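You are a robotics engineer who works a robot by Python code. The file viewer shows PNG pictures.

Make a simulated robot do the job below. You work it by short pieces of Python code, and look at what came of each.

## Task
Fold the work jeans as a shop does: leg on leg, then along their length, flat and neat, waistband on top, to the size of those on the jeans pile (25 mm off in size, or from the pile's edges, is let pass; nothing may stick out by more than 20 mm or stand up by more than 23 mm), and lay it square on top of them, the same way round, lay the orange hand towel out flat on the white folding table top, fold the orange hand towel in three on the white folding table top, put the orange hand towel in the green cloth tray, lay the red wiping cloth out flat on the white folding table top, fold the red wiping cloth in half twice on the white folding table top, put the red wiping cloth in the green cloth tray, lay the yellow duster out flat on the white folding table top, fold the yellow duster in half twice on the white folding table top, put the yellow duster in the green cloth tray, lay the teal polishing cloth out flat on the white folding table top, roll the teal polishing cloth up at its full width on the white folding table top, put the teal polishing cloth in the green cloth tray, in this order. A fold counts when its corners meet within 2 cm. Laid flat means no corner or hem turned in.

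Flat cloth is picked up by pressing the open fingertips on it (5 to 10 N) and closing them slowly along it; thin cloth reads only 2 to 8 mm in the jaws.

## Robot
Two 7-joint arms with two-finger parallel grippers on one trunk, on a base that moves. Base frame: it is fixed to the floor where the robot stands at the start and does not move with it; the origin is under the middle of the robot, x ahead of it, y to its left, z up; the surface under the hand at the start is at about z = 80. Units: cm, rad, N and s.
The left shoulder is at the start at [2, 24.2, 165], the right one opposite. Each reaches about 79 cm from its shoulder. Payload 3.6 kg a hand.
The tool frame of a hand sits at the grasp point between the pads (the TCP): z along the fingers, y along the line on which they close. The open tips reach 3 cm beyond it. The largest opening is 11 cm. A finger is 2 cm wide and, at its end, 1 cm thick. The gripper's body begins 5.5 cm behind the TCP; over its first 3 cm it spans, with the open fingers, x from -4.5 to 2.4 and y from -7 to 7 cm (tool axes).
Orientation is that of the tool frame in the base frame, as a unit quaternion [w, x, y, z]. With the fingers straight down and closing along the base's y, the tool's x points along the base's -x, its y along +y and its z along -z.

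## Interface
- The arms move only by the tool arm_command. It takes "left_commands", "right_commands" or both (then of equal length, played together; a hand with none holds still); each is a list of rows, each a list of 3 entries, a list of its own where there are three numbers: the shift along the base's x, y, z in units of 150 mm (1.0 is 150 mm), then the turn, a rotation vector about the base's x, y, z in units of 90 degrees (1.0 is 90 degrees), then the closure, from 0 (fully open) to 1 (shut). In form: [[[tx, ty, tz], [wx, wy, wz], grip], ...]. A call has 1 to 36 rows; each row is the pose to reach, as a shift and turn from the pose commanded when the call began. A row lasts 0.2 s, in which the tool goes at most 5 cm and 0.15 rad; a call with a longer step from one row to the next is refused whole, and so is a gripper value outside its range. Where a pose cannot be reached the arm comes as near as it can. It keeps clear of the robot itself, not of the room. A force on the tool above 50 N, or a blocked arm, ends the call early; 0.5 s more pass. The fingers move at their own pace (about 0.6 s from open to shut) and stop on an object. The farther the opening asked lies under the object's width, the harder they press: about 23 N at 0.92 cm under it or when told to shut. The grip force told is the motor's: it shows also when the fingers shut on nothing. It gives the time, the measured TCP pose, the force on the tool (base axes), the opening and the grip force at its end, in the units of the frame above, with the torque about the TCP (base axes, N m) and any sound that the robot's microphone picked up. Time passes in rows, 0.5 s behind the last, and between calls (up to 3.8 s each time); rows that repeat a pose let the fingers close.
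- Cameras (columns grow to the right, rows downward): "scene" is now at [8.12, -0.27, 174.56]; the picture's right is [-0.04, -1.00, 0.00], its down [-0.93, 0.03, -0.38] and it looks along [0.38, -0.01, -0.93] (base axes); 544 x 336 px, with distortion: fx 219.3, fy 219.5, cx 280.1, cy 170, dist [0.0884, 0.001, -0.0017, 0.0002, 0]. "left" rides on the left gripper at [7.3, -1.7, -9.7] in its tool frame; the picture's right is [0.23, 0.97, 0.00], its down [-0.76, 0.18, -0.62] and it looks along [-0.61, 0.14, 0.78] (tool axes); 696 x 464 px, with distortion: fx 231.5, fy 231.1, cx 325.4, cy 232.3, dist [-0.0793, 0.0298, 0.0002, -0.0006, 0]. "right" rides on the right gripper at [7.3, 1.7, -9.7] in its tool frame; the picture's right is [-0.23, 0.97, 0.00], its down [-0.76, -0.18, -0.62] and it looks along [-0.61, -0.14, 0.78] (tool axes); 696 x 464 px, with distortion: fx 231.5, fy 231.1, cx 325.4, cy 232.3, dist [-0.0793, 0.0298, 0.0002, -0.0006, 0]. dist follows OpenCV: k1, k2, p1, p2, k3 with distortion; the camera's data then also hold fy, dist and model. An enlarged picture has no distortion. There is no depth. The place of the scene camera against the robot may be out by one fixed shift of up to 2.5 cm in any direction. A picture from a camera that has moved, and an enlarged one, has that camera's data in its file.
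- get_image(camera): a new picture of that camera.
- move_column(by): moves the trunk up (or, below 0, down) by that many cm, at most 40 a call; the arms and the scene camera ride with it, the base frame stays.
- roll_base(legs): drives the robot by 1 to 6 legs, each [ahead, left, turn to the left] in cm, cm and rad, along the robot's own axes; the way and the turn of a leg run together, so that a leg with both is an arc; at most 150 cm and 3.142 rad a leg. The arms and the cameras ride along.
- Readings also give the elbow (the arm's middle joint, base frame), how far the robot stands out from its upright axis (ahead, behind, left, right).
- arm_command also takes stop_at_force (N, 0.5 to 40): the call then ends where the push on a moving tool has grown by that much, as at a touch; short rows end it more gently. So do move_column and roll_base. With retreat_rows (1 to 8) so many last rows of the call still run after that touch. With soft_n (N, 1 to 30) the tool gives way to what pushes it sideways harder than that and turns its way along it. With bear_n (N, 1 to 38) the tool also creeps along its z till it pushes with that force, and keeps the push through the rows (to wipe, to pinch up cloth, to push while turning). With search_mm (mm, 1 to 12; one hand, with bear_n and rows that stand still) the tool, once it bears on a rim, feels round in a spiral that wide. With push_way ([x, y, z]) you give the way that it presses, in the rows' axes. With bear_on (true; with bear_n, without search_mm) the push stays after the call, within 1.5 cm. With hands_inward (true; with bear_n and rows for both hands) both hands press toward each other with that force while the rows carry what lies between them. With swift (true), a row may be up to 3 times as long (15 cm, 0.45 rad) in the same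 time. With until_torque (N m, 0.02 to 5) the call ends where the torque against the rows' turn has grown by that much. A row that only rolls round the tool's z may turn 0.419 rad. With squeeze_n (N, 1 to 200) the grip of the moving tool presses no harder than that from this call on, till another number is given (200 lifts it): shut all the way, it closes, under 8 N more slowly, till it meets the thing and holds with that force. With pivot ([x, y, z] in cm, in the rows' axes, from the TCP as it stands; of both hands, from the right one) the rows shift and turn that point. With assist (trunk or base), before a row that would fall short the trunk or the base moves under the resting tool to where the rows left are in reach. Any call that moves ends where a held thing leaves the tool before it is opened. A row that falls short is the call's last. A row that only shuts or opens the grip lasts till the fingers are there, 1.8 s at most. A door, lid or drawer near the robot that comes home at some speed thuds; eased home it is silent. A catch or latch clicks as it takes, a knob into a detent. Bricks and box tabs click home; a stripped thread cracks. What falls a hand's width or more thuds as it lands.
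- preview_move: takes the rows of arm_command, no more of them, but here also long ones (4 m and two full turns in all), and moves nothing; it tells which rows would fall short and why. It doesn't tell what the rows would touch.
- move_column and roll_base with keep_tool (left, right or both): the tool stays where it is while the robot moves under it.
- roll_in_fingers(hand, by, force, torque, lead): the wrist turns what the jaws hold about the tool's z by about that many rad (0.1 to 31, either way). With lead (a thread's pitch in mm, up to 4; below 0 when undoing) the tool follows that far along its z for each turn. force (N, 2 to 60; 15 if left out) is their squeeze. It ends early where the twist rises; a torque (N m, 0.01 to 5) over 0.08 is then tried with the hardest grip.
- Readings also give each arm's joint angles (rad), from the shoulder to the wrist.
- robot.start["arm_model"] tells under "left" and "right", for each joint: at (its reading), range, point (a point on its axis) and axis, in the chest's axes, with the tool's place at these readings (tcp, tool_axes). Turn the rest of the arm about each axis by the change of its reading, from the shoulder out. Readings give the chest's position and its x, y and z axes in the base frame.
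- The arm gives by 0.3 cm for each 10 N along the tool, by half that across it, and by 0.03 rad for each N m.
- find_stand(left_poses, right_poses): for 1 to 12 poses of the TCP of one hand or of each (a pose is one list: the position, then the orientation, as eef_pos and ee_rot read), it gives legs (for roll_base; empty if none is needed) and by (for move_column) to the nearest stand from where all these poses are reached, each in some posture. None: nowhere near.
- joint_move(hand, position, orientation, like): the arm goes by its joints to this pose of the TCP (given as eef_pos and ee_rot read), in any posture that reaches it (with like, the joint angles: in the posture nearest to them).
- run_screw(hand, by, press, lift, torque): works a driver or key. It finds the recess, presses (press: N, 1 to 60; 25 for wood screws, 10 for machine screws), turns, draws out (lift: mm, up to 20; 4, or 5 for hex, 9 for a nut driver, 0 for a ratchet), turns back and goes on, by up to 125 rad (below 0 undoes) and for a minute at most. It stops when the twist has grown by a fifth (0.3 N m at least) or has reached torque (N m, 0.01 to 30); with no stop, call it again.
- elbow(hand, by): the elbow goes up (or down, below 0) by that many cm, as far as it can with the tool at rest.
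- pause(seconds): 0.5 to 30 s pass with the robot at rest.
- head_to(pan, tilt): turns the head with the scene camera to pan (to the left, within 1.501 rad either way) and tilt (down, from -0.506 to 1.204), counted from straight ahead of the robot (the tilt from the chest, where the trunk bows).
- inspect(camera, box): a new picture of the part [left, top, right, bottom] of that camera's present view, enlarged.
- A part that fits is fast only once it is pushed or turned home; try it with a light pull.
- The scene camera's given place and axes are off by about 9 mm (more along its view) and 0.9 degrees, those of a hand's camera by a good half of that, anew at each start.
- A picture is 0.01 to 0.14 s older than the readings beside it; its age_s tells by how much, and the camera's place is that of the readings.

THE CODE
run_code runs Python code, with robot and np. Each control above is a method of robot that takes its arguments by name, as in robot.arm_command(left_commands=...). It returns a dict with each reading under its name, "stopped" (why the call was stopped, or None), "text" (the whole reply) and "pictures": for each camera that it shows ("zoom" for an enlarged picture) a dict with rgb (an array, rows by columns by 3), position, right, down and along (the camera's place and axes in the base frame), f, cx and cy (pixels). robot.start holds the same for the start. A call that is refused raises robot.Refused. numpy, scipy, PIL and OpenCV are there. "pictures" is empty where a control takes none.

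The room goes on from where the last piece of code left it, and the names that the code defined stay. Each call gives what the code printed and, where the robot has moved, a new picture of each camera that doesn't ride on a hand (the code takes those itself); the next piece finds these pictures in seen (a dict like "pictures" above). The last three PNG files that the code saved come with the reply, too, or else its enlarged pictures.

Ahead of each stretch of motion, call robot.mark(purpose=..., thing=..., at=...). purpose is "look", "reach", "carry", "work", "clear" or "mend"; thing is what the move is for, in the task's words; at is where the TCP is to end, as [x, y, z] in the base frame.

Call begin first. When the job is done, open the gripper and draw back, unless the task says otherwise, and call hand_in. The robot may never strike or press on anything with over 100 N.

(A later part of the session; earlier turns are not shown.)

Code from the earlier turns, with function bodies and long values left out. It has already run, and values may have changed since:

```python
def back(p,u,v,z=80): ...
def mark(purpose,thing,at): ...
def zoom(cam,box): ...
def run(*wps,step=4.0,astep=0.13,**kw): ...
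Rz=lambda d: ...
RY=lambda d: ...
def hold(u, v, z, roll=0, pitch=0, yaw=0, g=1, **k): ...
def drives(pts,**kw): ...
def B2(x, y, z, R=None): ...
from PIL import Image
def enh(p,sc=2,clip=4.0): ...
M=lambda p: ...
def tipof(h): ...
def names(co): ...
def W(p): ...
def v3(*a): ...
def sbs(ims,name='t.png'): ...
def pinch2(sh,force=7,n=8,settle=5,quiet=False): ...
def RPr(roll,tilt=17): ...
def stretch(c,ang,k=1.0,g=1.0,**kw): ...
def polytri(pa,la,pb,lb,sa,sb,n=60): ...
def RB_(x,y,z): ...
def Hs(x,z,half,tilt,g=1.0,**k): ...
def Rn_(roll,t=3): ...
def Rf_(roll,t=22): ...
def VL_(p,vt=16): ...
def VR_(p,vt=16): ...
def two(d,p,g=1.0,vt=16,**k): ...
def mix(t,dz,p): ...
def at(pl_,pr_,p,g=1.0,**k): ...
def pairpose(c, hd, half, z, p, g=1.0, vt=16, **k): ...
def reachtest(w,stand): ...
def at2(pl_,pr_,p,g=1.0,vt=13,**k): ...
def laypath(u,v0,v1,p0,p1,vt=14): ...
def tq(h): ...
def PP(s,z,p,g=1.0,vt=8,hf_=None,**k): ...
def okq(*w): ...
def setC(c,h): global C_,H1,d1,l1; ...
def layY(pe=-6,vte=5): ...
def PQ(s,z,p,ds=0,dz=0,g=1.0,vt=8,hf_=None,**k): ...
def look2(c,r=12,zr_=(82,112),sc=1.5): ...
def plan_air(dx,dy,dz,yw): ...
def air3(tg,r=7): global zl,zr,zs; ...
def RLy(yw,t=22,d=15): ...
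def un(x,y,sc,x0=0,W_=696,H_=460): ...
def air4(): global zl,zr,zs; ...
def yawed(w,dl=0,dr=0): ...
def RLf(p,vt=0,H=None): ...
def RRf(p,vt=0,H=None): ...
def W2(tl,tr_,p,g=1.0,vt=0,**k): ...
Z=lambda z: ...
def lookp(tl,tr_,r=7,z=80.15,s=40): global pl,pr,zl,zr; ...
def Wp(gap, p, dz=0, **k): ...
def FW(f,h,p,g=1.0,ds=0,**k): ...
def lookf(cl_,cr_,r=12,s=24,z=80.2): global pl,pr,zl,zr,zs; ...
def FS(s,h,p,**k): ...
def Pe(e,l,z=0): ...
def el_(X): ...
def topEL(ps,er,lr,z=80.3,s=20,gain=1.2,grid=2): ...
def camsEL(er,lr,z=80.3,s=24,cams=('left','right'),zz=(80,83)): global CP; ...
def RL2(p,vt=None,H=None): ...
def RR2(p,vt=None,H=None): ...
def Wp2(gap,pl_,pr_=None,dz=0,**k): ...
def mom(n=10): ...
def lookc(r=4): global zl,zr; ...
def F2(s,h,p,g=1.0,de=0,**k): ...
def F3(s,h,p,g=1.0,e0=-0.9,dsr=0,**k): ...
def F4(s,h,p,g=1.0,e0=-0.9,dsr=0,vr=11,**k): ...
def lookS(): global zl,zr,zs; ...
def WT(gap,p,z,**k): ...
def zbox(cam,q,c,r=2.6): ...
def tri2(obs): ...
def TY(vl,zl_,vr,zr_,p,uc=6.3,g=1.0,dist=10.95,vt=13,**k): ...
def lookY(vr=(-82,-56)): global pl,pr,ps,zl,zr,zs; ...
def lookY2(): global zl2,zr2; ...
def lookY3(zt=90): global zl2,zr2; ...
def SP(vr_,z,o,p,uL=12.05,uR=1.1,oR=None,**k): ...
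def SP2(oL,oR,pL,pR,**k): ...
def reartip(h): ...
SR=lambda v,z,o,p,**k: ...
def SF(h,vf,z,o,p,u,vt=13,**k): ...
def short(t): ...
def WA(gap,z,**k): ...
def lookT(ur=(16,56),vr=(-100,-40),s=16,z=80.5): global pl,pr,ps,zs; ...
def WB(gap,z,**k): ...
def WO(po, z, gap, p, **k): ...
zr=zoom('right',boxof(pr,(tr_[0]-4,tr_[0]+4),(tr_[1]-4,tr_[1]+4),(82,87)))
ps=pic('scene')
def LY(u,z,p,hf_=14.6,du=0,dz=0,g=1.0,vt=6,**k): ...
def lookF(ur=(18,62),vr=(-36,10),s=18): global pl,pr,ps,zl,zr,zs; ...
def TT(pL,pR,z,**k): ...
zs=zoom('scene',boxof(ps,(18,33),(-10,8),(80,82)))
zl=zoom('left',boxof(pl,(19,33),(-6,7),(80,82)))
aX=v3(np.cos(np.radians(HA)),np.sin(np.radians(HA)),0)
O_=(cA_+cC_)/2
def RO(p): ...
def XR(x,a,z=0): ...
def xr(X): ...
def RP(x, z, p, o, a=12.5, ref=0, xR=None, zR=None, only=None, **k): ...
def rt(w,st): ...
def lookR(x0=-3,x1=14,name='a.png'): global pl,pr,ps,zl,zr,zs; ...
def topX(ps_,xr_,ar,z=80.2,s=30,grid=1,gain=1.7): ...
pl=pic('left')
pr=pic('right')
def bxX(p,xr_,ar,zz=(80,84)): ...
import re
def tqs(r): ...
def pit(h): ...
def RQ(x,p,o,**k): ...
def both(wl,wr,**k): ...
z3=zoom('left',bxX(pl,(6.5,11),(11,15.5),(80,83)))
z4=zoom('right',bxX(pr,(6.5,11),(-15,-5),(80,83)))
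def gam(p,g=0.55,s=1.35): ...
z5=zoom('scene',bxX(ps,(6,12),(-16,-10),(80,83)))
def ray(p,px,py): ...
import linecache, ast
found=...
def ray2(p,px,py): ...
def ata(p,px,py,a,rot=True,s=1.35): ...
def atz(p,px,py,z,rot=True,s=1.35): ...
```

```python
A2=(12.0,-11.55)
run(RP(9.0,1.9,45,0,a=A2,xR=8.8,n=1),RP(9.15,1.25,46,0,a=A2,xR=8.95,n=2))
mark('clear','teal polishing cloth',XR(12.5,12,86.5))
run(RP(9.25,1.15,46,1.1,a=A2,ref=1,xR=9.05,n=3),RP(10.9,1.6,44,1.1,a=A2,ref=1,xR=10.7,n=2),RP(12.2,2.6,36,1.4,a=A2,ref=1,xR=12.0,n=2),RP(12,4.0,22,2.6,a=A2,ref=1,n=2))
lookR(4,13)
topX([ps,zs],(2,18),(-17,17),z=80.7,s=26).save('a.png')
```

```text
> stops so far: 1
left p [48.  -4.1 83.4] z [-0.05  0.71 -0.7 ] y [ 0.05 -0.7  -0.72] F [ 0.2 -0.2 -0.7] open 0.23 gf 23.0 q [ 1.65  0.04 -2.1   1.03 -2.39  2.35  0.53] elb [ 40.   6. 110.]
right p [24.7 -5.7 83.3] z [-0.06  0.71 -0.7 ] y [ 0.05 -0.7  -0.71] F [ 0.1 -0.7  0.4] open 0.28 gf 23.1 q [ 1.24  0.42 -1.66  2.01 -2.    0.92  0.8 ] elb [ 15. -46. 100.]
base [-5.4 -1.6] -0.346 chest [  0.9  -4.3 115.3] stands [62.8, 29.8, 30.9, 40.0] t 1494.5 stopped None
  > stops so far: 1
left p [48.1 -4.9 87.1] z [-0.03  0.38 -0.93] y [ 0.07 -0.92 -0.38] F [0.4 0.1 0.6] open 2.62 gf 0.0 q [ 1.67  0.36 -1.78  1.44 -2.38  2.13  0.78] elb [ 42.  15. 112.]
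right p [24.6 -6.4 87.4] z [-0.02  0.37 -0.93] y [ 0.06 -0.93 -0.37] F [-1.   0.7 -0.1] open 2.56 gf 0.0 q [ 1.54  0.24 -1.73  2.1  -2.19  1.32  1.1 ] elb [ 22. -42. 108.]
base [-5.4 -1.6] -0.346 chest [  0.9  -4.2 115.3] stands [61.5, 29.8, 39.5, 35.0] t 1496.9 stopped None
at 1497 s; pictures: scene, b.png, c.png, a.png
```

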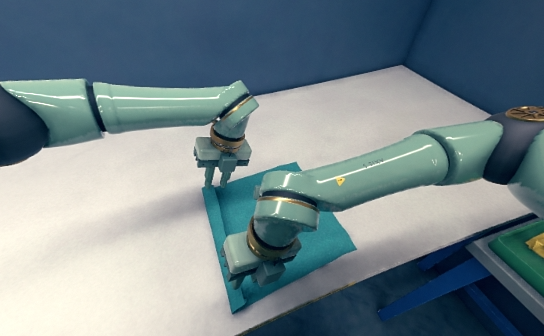

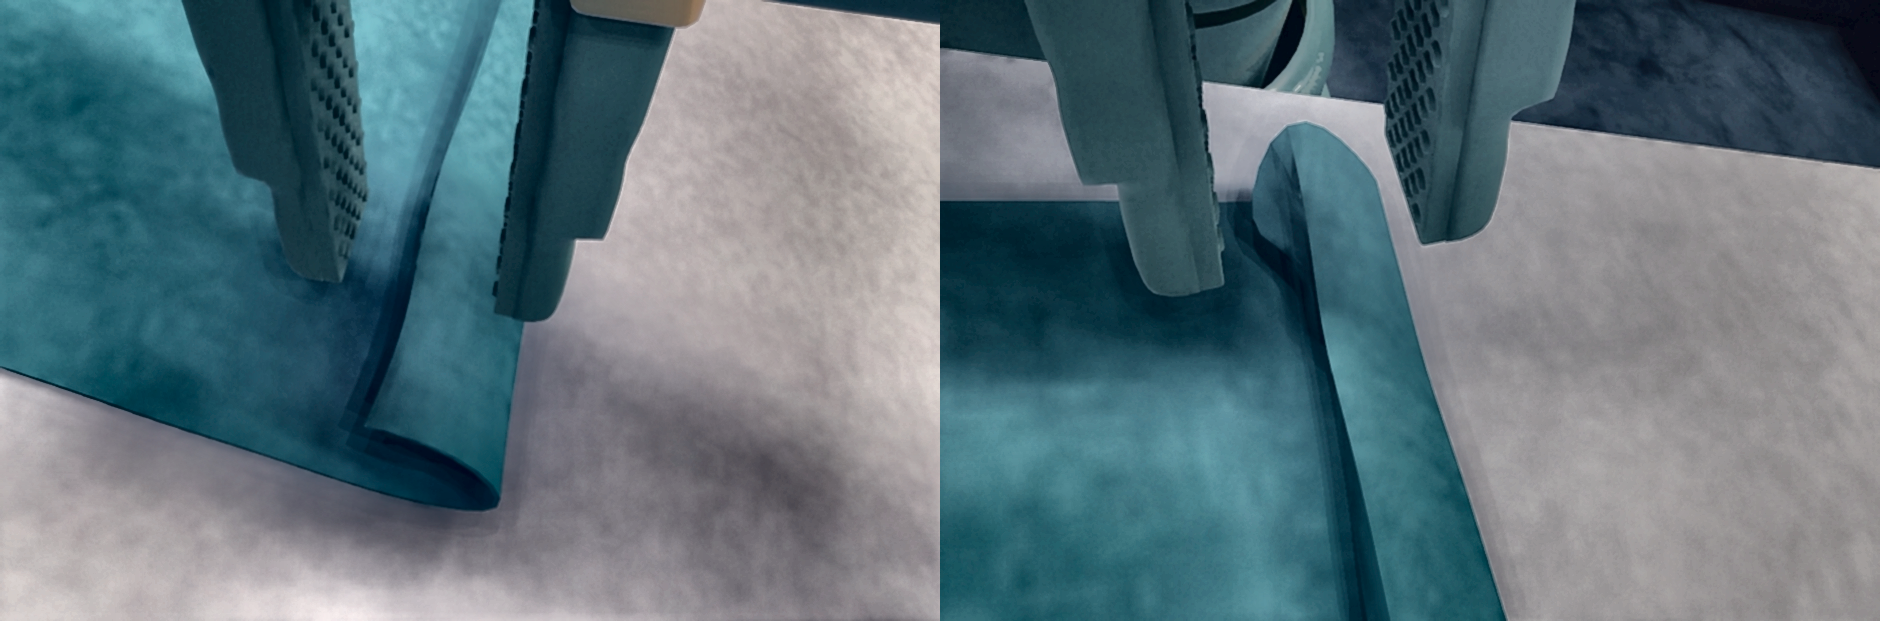

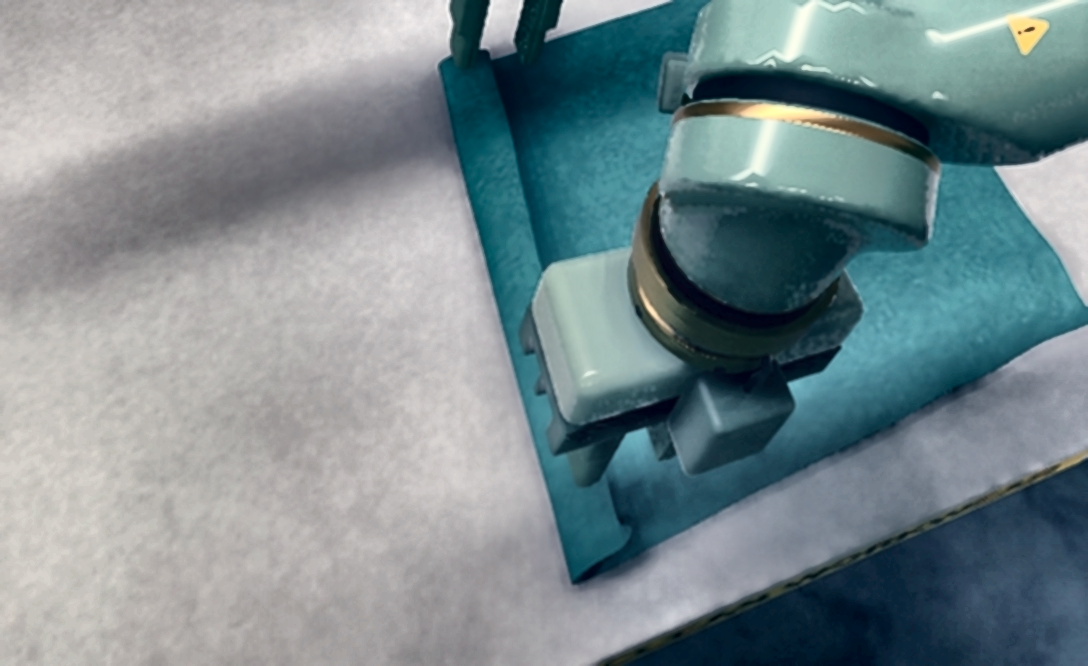

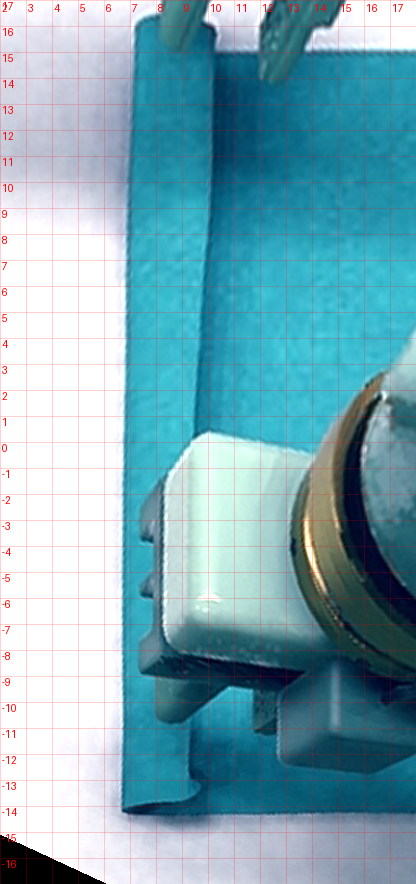

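```python
z3=zoom('left',bxX(pl,(6,11.5),(11,15.5),(80,83))); z4=zoom('right',bxX(pr,(6,11.5),(-15,-8),(80,83)))
sbs([enh(z3,1.35,5).rotate(180),enh(z4,1.35,5).rotate(180)],'b.png')
z5=zoom('scene',bxX(ps,(6,12),(-16,-10),(80,83))); z6=zoom('scene',bxX(ps,(6,12),(10,16),(80,83))); sbs([enh(z5,1.6,4),enh(z6,1.6,4)],'c.png')
print(xr(pl['position']),xr(pr['position']))
sbs([topX([pl,zl],(4,14),(7,17),z=80.2,s=55),topX([pr,zr],(4,14),(-19,-7),z=80.2,s=46)],'a.png')
```

```text
[14.22 19.46 16.41] [17.41 -3.7  16.44]
at 1497 s; pictures: b.png, c.png, a.png
```

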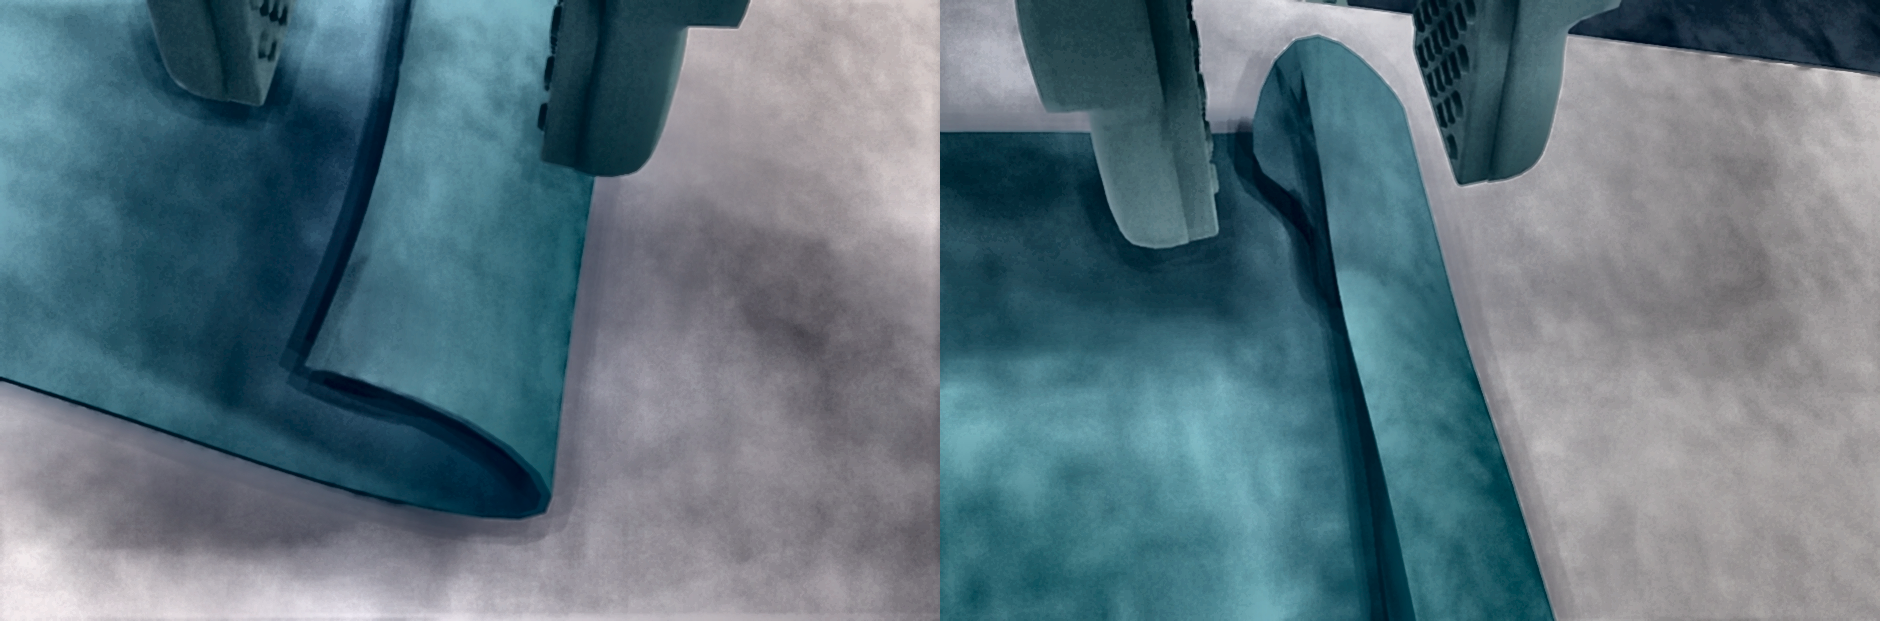

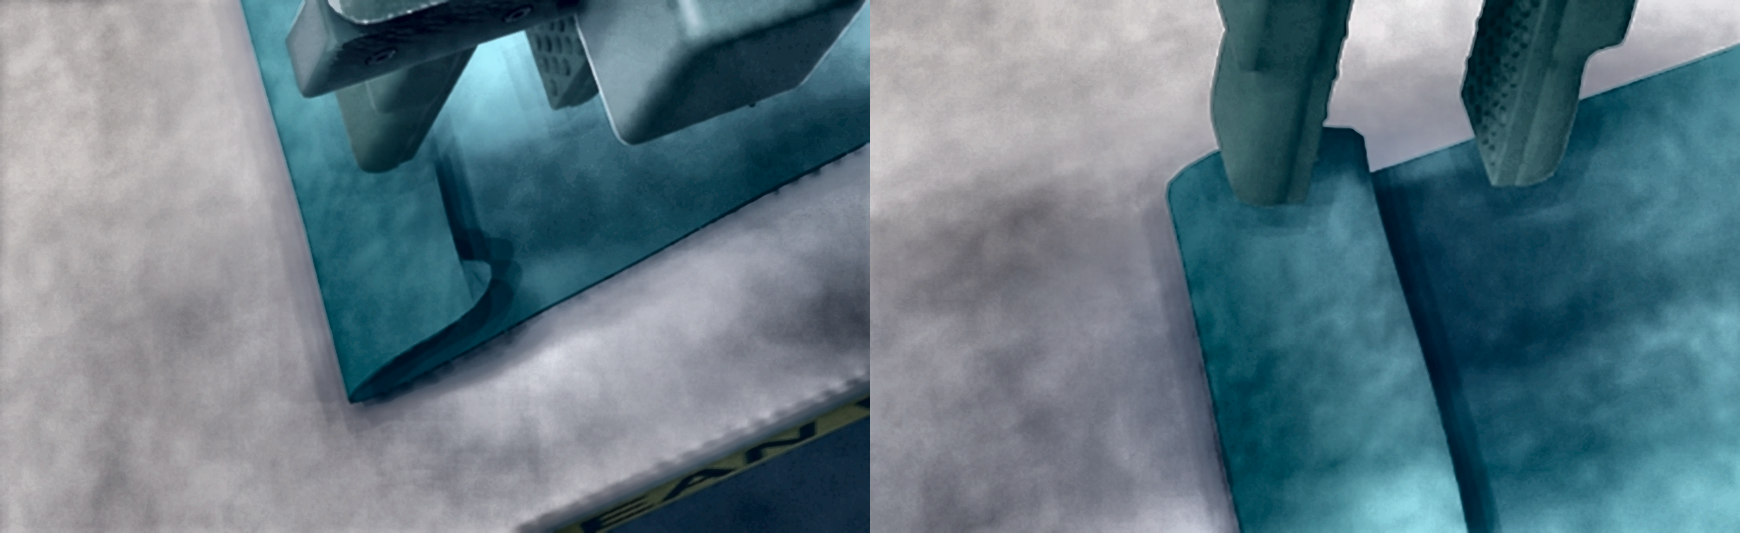

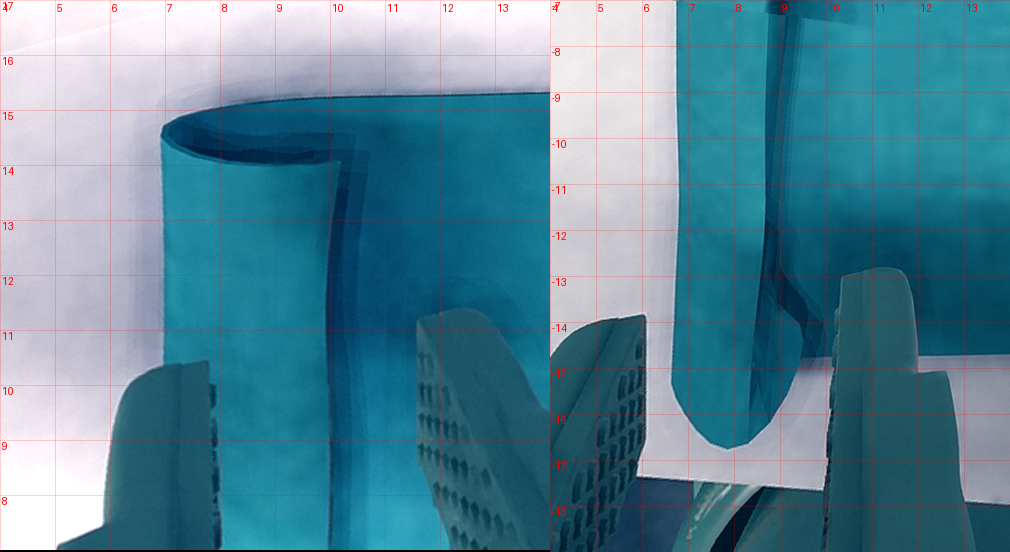

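```python
mark('work','teal polishing cloth',XR(9,11.5,83.5))
AL=(11.5,-11.0)
run(RP(9.0,3.2,10,2.3,a=AL,ref=1,xR=8.8,n=2),RP(8.35,2.3,4,2.2,a=AL,ref=1,xR=8.1,n=2),RP(8.9,1.1,3,2.3,a=AL,ref=1,xR=8.7,n=2),RP(9.15,0.6,3,2.2,a=AL,ref=1,xR=8.95,n=2))
print(xr(tipof('left')),xr(tipof('right')))
lookR(5,13)
sbs([topX([pl,zl],(4,14),(7,17),z=80.6,s=55),topX([pr,zr],(4,14),(-17,-7),z=80.6,s=55)],'c.png')
```

```text
> stops so far: 1
left p [47.4 -1.  83.7] z [-0.01  0.05 -1.  ] y [ 0.07 -1.   -0.05] F [ 0.2 -0.8  1.4] open 2.21 gf 0.1 q [ 1.46  0.69 -1.56  1.74 -2.39  1.79  0.93] elb [ 40.  26. 108.]
right p [25.  -2.5 83.6] z [-0.    0.05 -1.  ] y [ 0.07 -1.   -0.05] F [0.  0.6 2.4] open 2.23 gf 0.0 q [ 1.62 -0.13 -1.87  1.85 -2.23  1.52  1.16] elb [ 25. -32. 110.]
base [-5.4 -1.6] -0.346 chest [  0.9  -4.3 115.3] stands [57.9, 29.8, 48.0, 30.2] t 1498.8 stopped None
[ 8.   11.51  0.68] [  7.76 -10.94   0.64]
at 1499 s; pictures: scene, b.png, c.png
```

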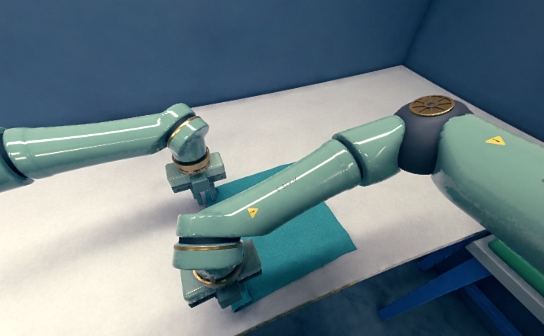

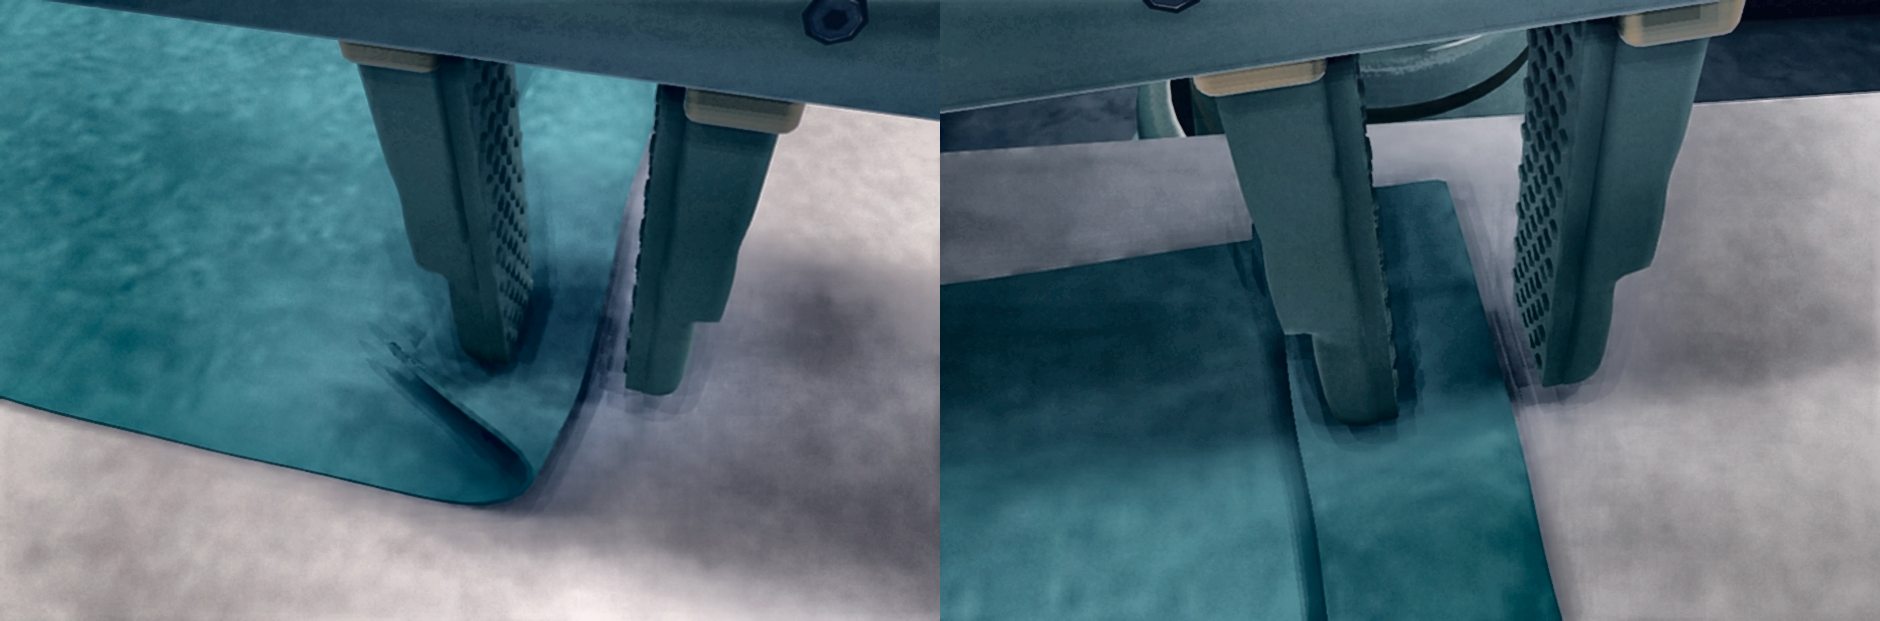

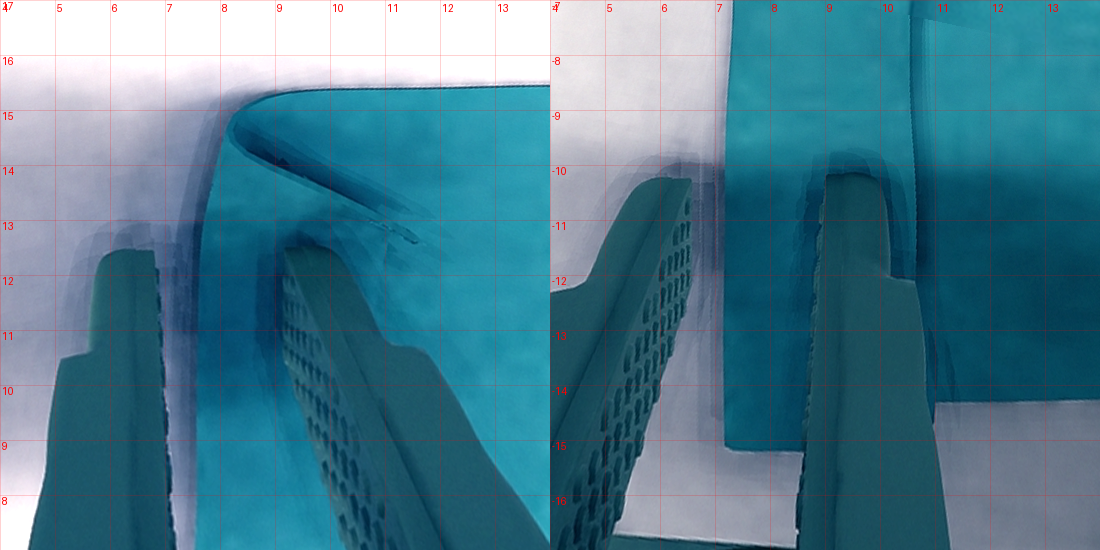

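```python
run(RP(9.15,0.6,-4,2.2,a=AL,ref=1,xR=8.95,zR=0.58,n=1),RP(9.15,0.6,-8,1.9,a=AL,ref=1,xR=8.95,zR=0.58,n=2),RP(9.15,0.75,9,1.35,a=AL,ref=1,xR=8.95,zR=0.75,n=4),RP(9.05,0.72,7,0,a=AL,xR=8.85,zR=0.72,n=4),RP(9.05,0.72,7,0,a=AL,xR=8.85,zR=0.72,n=1))
print(xr(tipof('left')),xr(tipof('right')))
lookR(5,13)
```

```text
> stops so far: 1
left p [47.4 -2.1 83.8] z [-0.01  0.13 -0.99] y [ 0.08 -0.99 -0.13] F [-0.1  0.8  6.2] open 0.49 gf 15.3 q [ 1.5   0.6  -1.61  1.67 -2.4   1.87  0.92] elb [ 41.  23. 108.]
right p [24.9 -3.7 83.8] z [-0.02  0.13 -0.99] y [ 0.08 -0.99 -0.13] F [0.6 0.3 2.5] open 0.42 gf 19.8 q [ 1.59 -0.04 -1.86  1.91 -2.23  1.46  1.14] elb [ 25. -34. 109.]
base [-5.4 -1.6] -0.346 chest [  0.9  -4.1 115.2] stands [58.7, 29.8, 45.8, 29.9] t 1501.3 stopped None
[ 8.87 11.47  0.87] [  8.76 -11.1    0.82]
at 1501 s; pictures: scene, b.png, c.png
```

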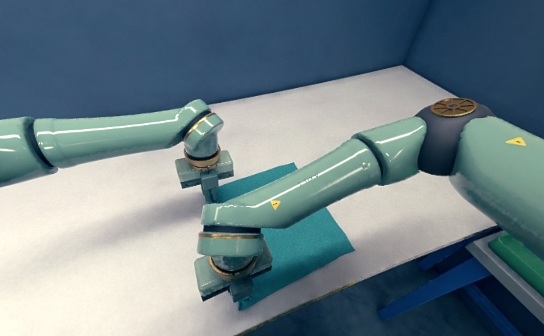

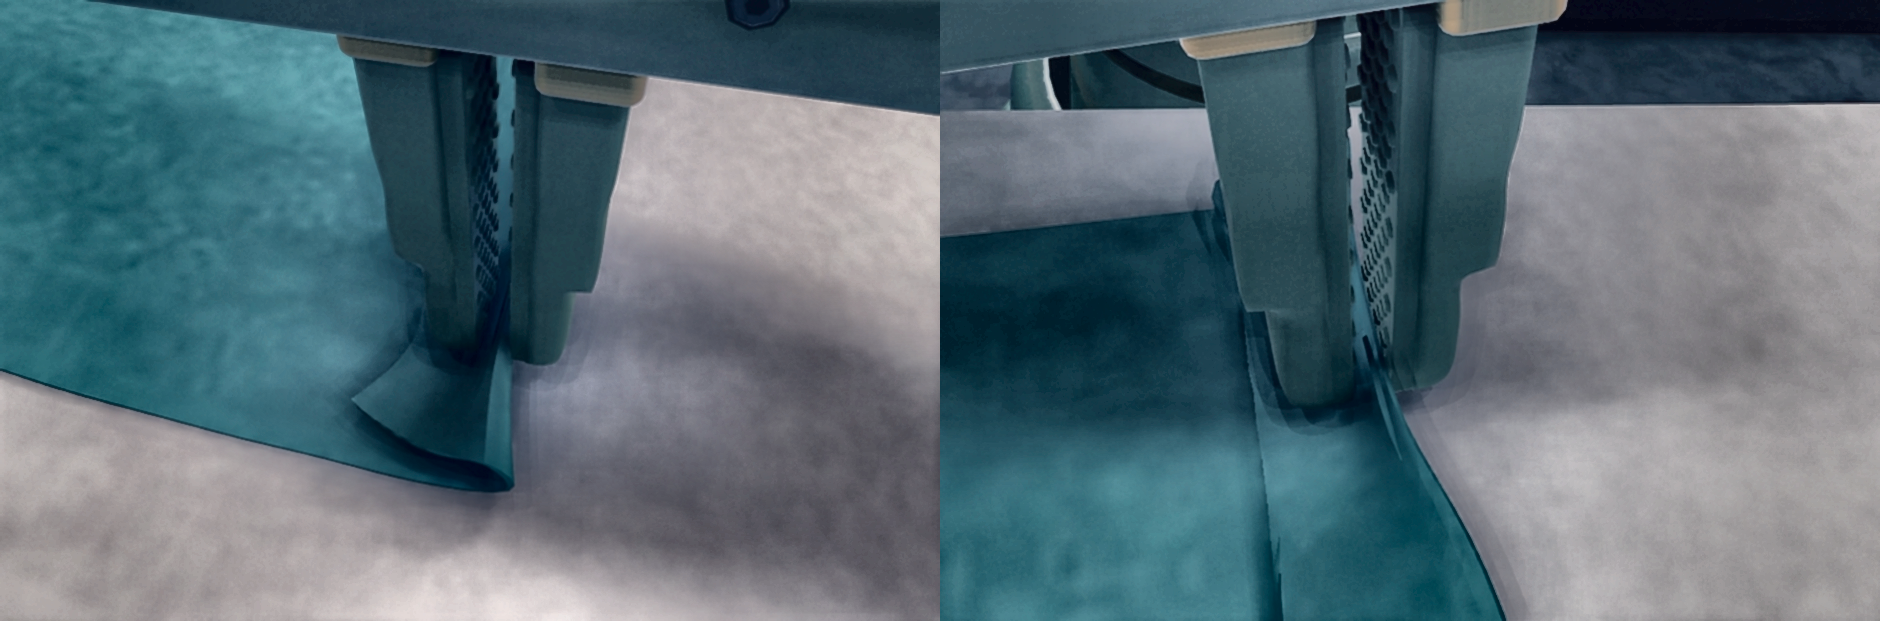

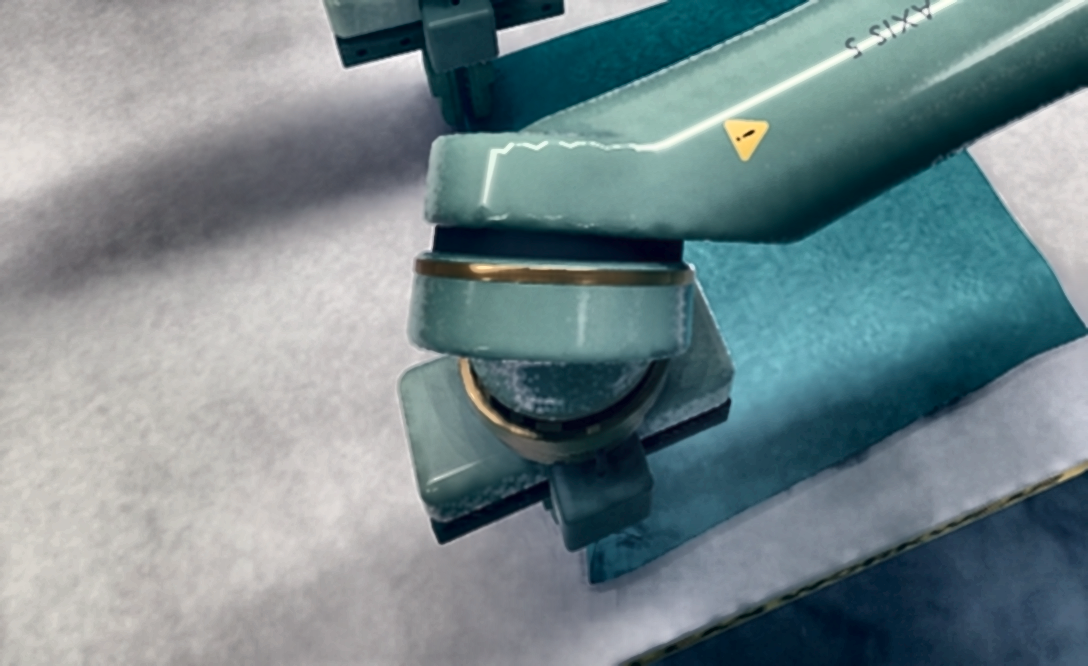

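```python
mark('work','teal polishing cloth',XR(13.8,11.5,84.5))
AL=(11.55,-11.15)
run(RP(9.3,1.8,16,0,a=AL,xR=9.15,n=2),RP(10.3,2.55,30,0,a=AL,xR=10.15,n=3),RP(11.7,2.4,43,0,a=AL,xR=11.55,n=3))
print(xr(tipof('left')),xr(tipof('right')))
lookR(7,16)
topX([ps,zs],(4,20),(-17,17),z=80.7,s=26).save('a.png')
```

```text
> stops so far: 1
left p [48.  -6.8 84.4] z [-0.05  0.68 -0.73] y [ 0.05 -0.73 -0.68] F [-0.1 -0.2  0.2] open 0.43 gf 13.9 q [ 1.66 -0.   -2.08  0.98 -2.35  2.33  0.52] elb [ 39.   5. 111.]
right p [25.2 -8.2 84.4] z [-0.05  0.68 -0.74] y [ 0.05 -0.73 -0.68] F [-0.2 -0.6 -0.4] open 0.41 gf 19.5 q [ 1.31  0.48 -1.68  2.05 -1.96  0.94  0.79] elb [ 15. -47. 102.]
base [-5.4 -1.6] -0.346 chest [  1.   -4.2 115.2] stands [63.4, 29.8, 30.6, 41.9] t 1503.7 stopped None
[11.9  11.69  2.16] [ 11.62 -11.13   2.21]
at 1504 s; pictures: scene, b.png, c.png, a.png
```

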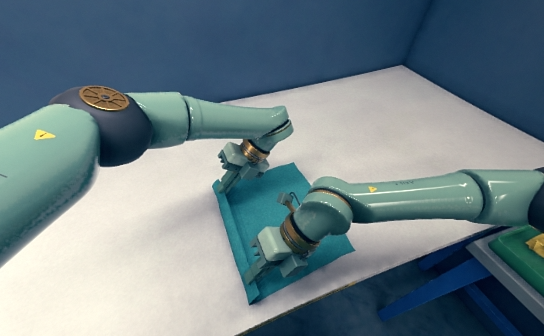

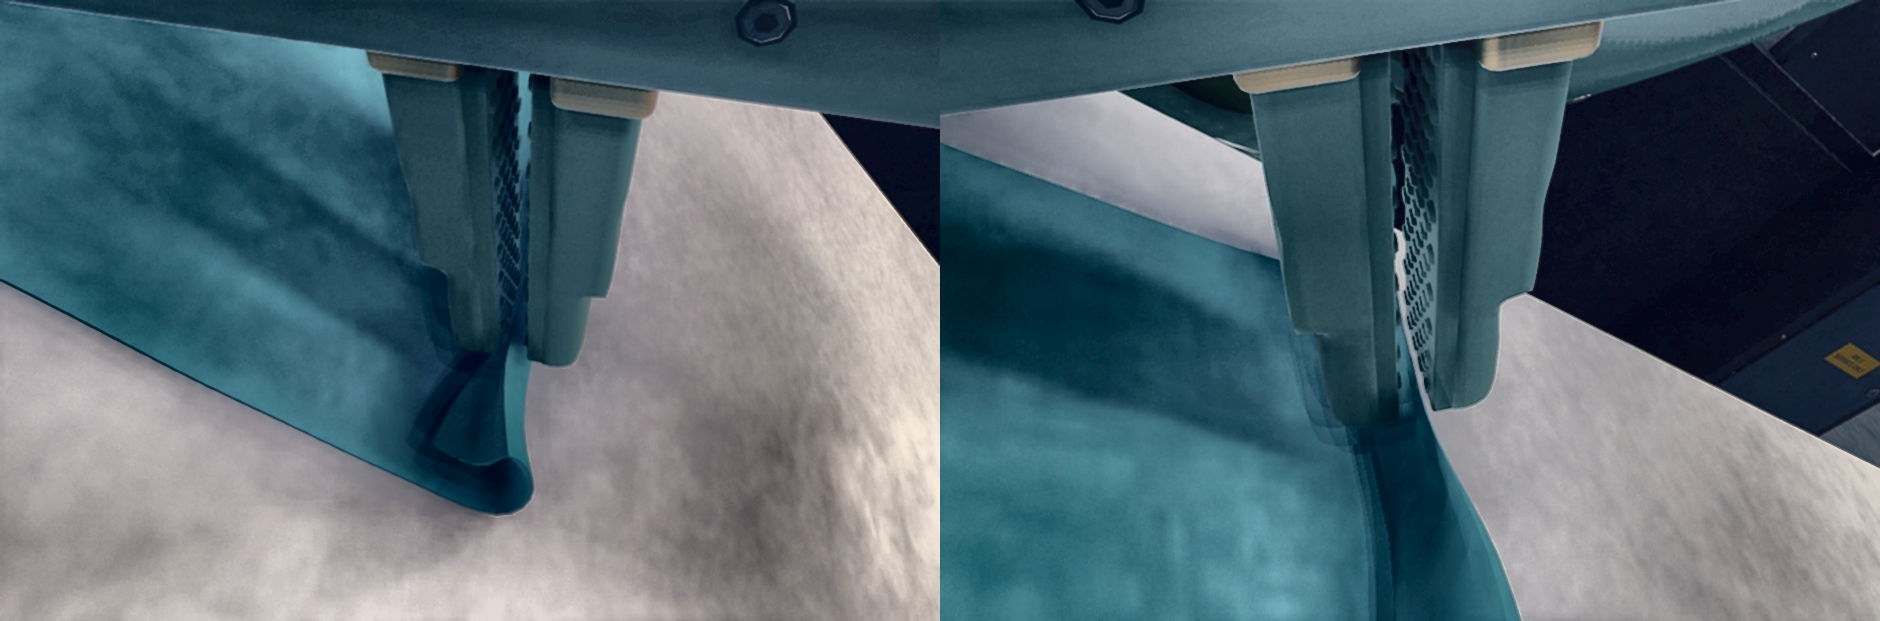

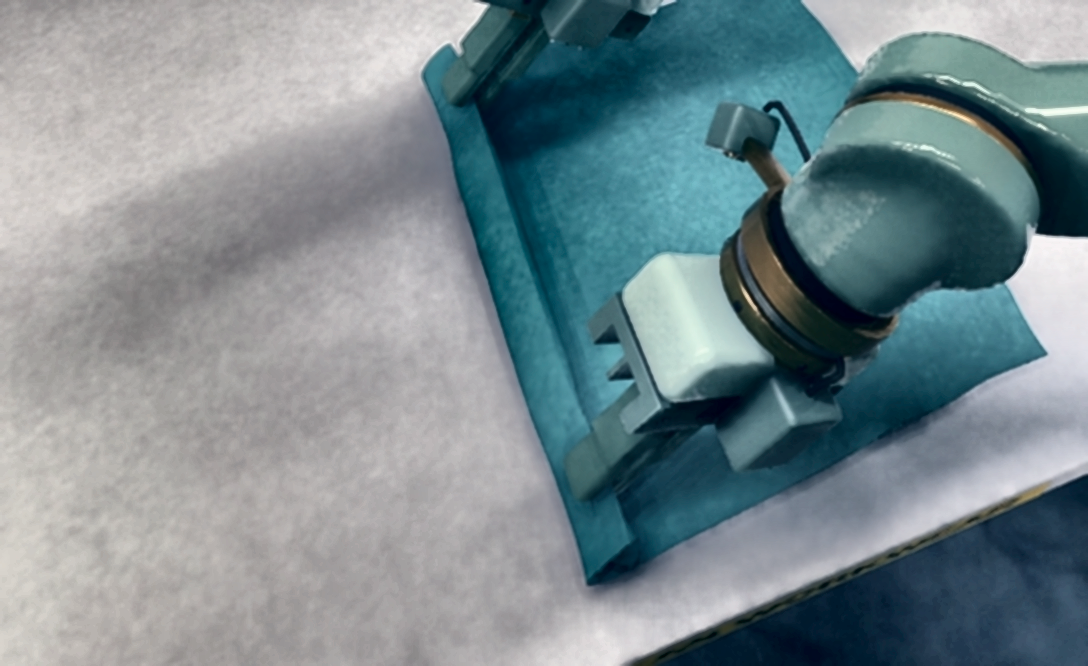

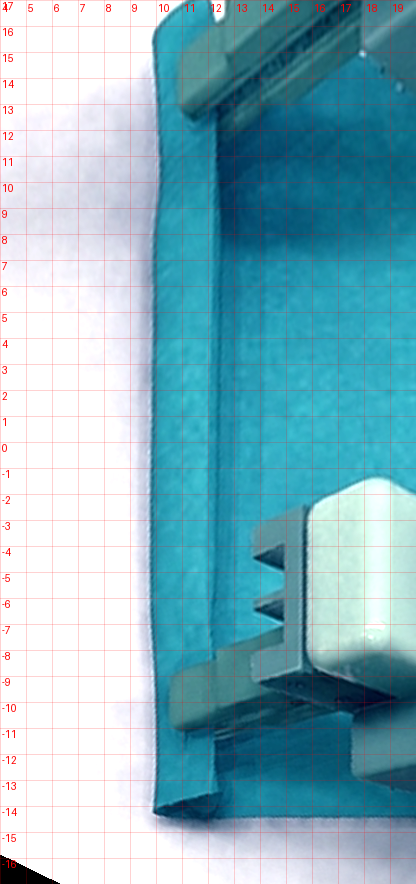

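```python
z3=zoom('left',bxX(pl,(9.5,14),(11,15.5),(80,83))); z4=zoom('right',bxX(pr,(9.5,14),(-13,-4),(80,83)))
sbs([enh(z3,1.35,6).rotate(180),enh(z4,1.35,6).rotate(180)],'b.png')
z5=zoom('scene',bxX(ps,(9,15),(-16,-10),(80,83))); z6=zoom('scene',bxX(ps,(9,15),(-4,4),(80,83))); sbs([enh(z5,1.6,4),enh(z6,1.6,4)],'c.png')
for nm,px,py in(('s2',420,447),('s3',480,463),('s4',510,458),('s5',533,490),('s6',505,515)):
    print(nm,[ata(zl,px,py,a).tolist() for a in(14,14.5,15,15.4)])
print(xr(pl['position']),xr(pr['position']))
```

```text
s2 [[11.71, 14.0, -0.53], [12.48, 14.5, 0.8], [13.25, 15.0, 2.12], [13.87, 15.4, 3.18]]
s3 [[10.56, 14.0, 0.27], [11.45, 14.5, 1.51], [12.34, 15.0, 2.75], [13.05, 15.4, 3.74]]
s4 [[10.54, 14.0, 1.27], [11.43, 14.5, 2.41], [12.32, 15.0, 3.55], [13.03, 15.4, 4.46]]
s5 [[8.93, 14.0, 0.32], [9.98, 14.5, 1.56], [11.04, 15.0, 2.79], [11.88, 15.4, 3.78]]
s6 [[7.69, 14.0, -2.05], [8.88, 14.5, -0.57], [10.06, 15.0, 0.91], [11.0, 15.4, 2.09]]
[19.24 18.88 12.39] [22.12 -3.15 10.8 ]
at 1504 s; pictures: b.png, c.png
```

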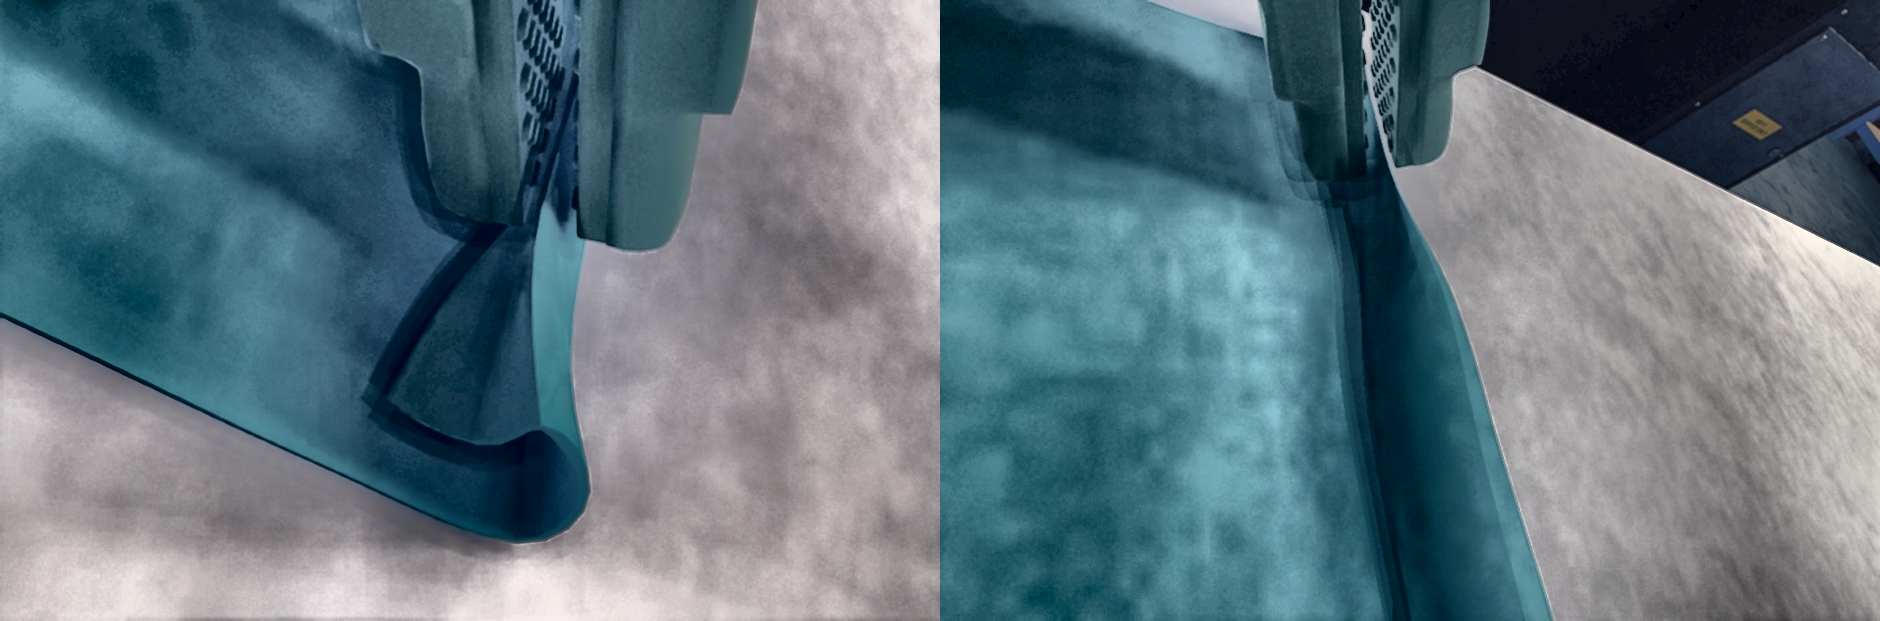

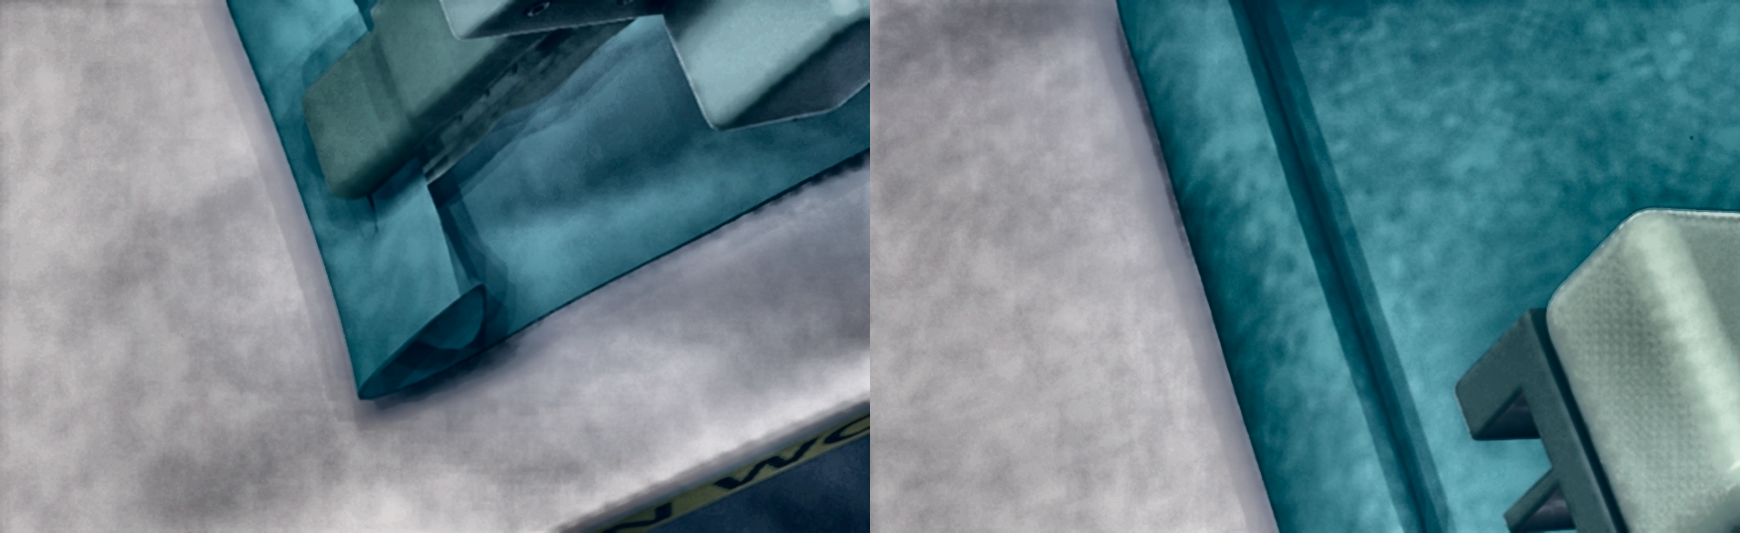

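```python
A2=(11.5,-11.1)
run(RP(12.9,2.25,45,0,a=A2,xR=12.8,n=2),RP(13.8,1.85,47,0,a=A2,xR=13.7,n=2),RP(14.0,1.45,47,0,a=A2,xR=13.9,n=1))
mark('clear','teal polishing cloth',XR(17,11.5,87))
run(RP(14.15,1.3,47,1.3,a=A2,ref=1,xR=14.05,n=3),RP(15.7,1.9,44,1.3,a=A2,ref=1,xR=15.6,n=2),RP(16.8,3.0,36,1.6,a=A2,ref=1,n=2),RP(16.3,4.4,20,2.6,a=A2,ref=1,n=2))
lookR(9,18)
topX([ps,zs],(6,22),(-17,17),z=81,s=26).save('a.png')
```

```text
> stops so far: 1
left p [47.9 -9.1 83.7] z [-0.05  0.72 -0.69] y [ 0.05 -0.69 -0.73] F [-0.4 -0.1  0.4] open 0.42 gf 23.3 q [ 1.61 -0.18 -2.18  0.7  -2.34  2.39  0.38] elb [ 36.   0. 109.]
right p [ 25.4 -10.7  83.4] z [-0.06  0.73 -0.68] y [ 0.05 -0.68 -0.73] F [-0.1 -0.4  1.3] open 0.41 gf 19.2 q [ 1.25  0.57 -1.65  2.01 -1.8   0.89  0.58] elb [ 13. -49. 101.]
base [-5.4 -1.6] -0.346 chest [  1.   -4.2 115.2] stands [64.4, 29.8, 30.4, 44.6] t 1505.3 stopped None
  > stops so far: 1
left p [48.  -8.9 87.5] z [-0.01  0.34 -0.94] y [ 0.07 -0.94 -0.34] F [ 0.9 -0.5  0.7] open 2.58 gf 0.0 q [ 1.67  0.26 -1.75  1.34 -2.36  2.11  0.8 ] elb [ 42.  12. 112.]
right p [ 25.4 -10.6  87.8] z [-0.02  0.34 -0.94] y [ 0.07 -0.94 -0.34] F [-0.6  0.7  0.3] open 2.54 gf 0.0 q [ 1.6   0.34 -1.75  2.13 -2.12  1.31  1.  ] elb [ 20. -45. 110.]
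base [-5.4 -1.6] -0.346 chest [  1.   -4.1 115. ] stands [62.4, 29.8, 36.2, 38.1] t 1507.8 stopped None
at 1508 s; pictures: scene, b.png, c.png, a.png
```

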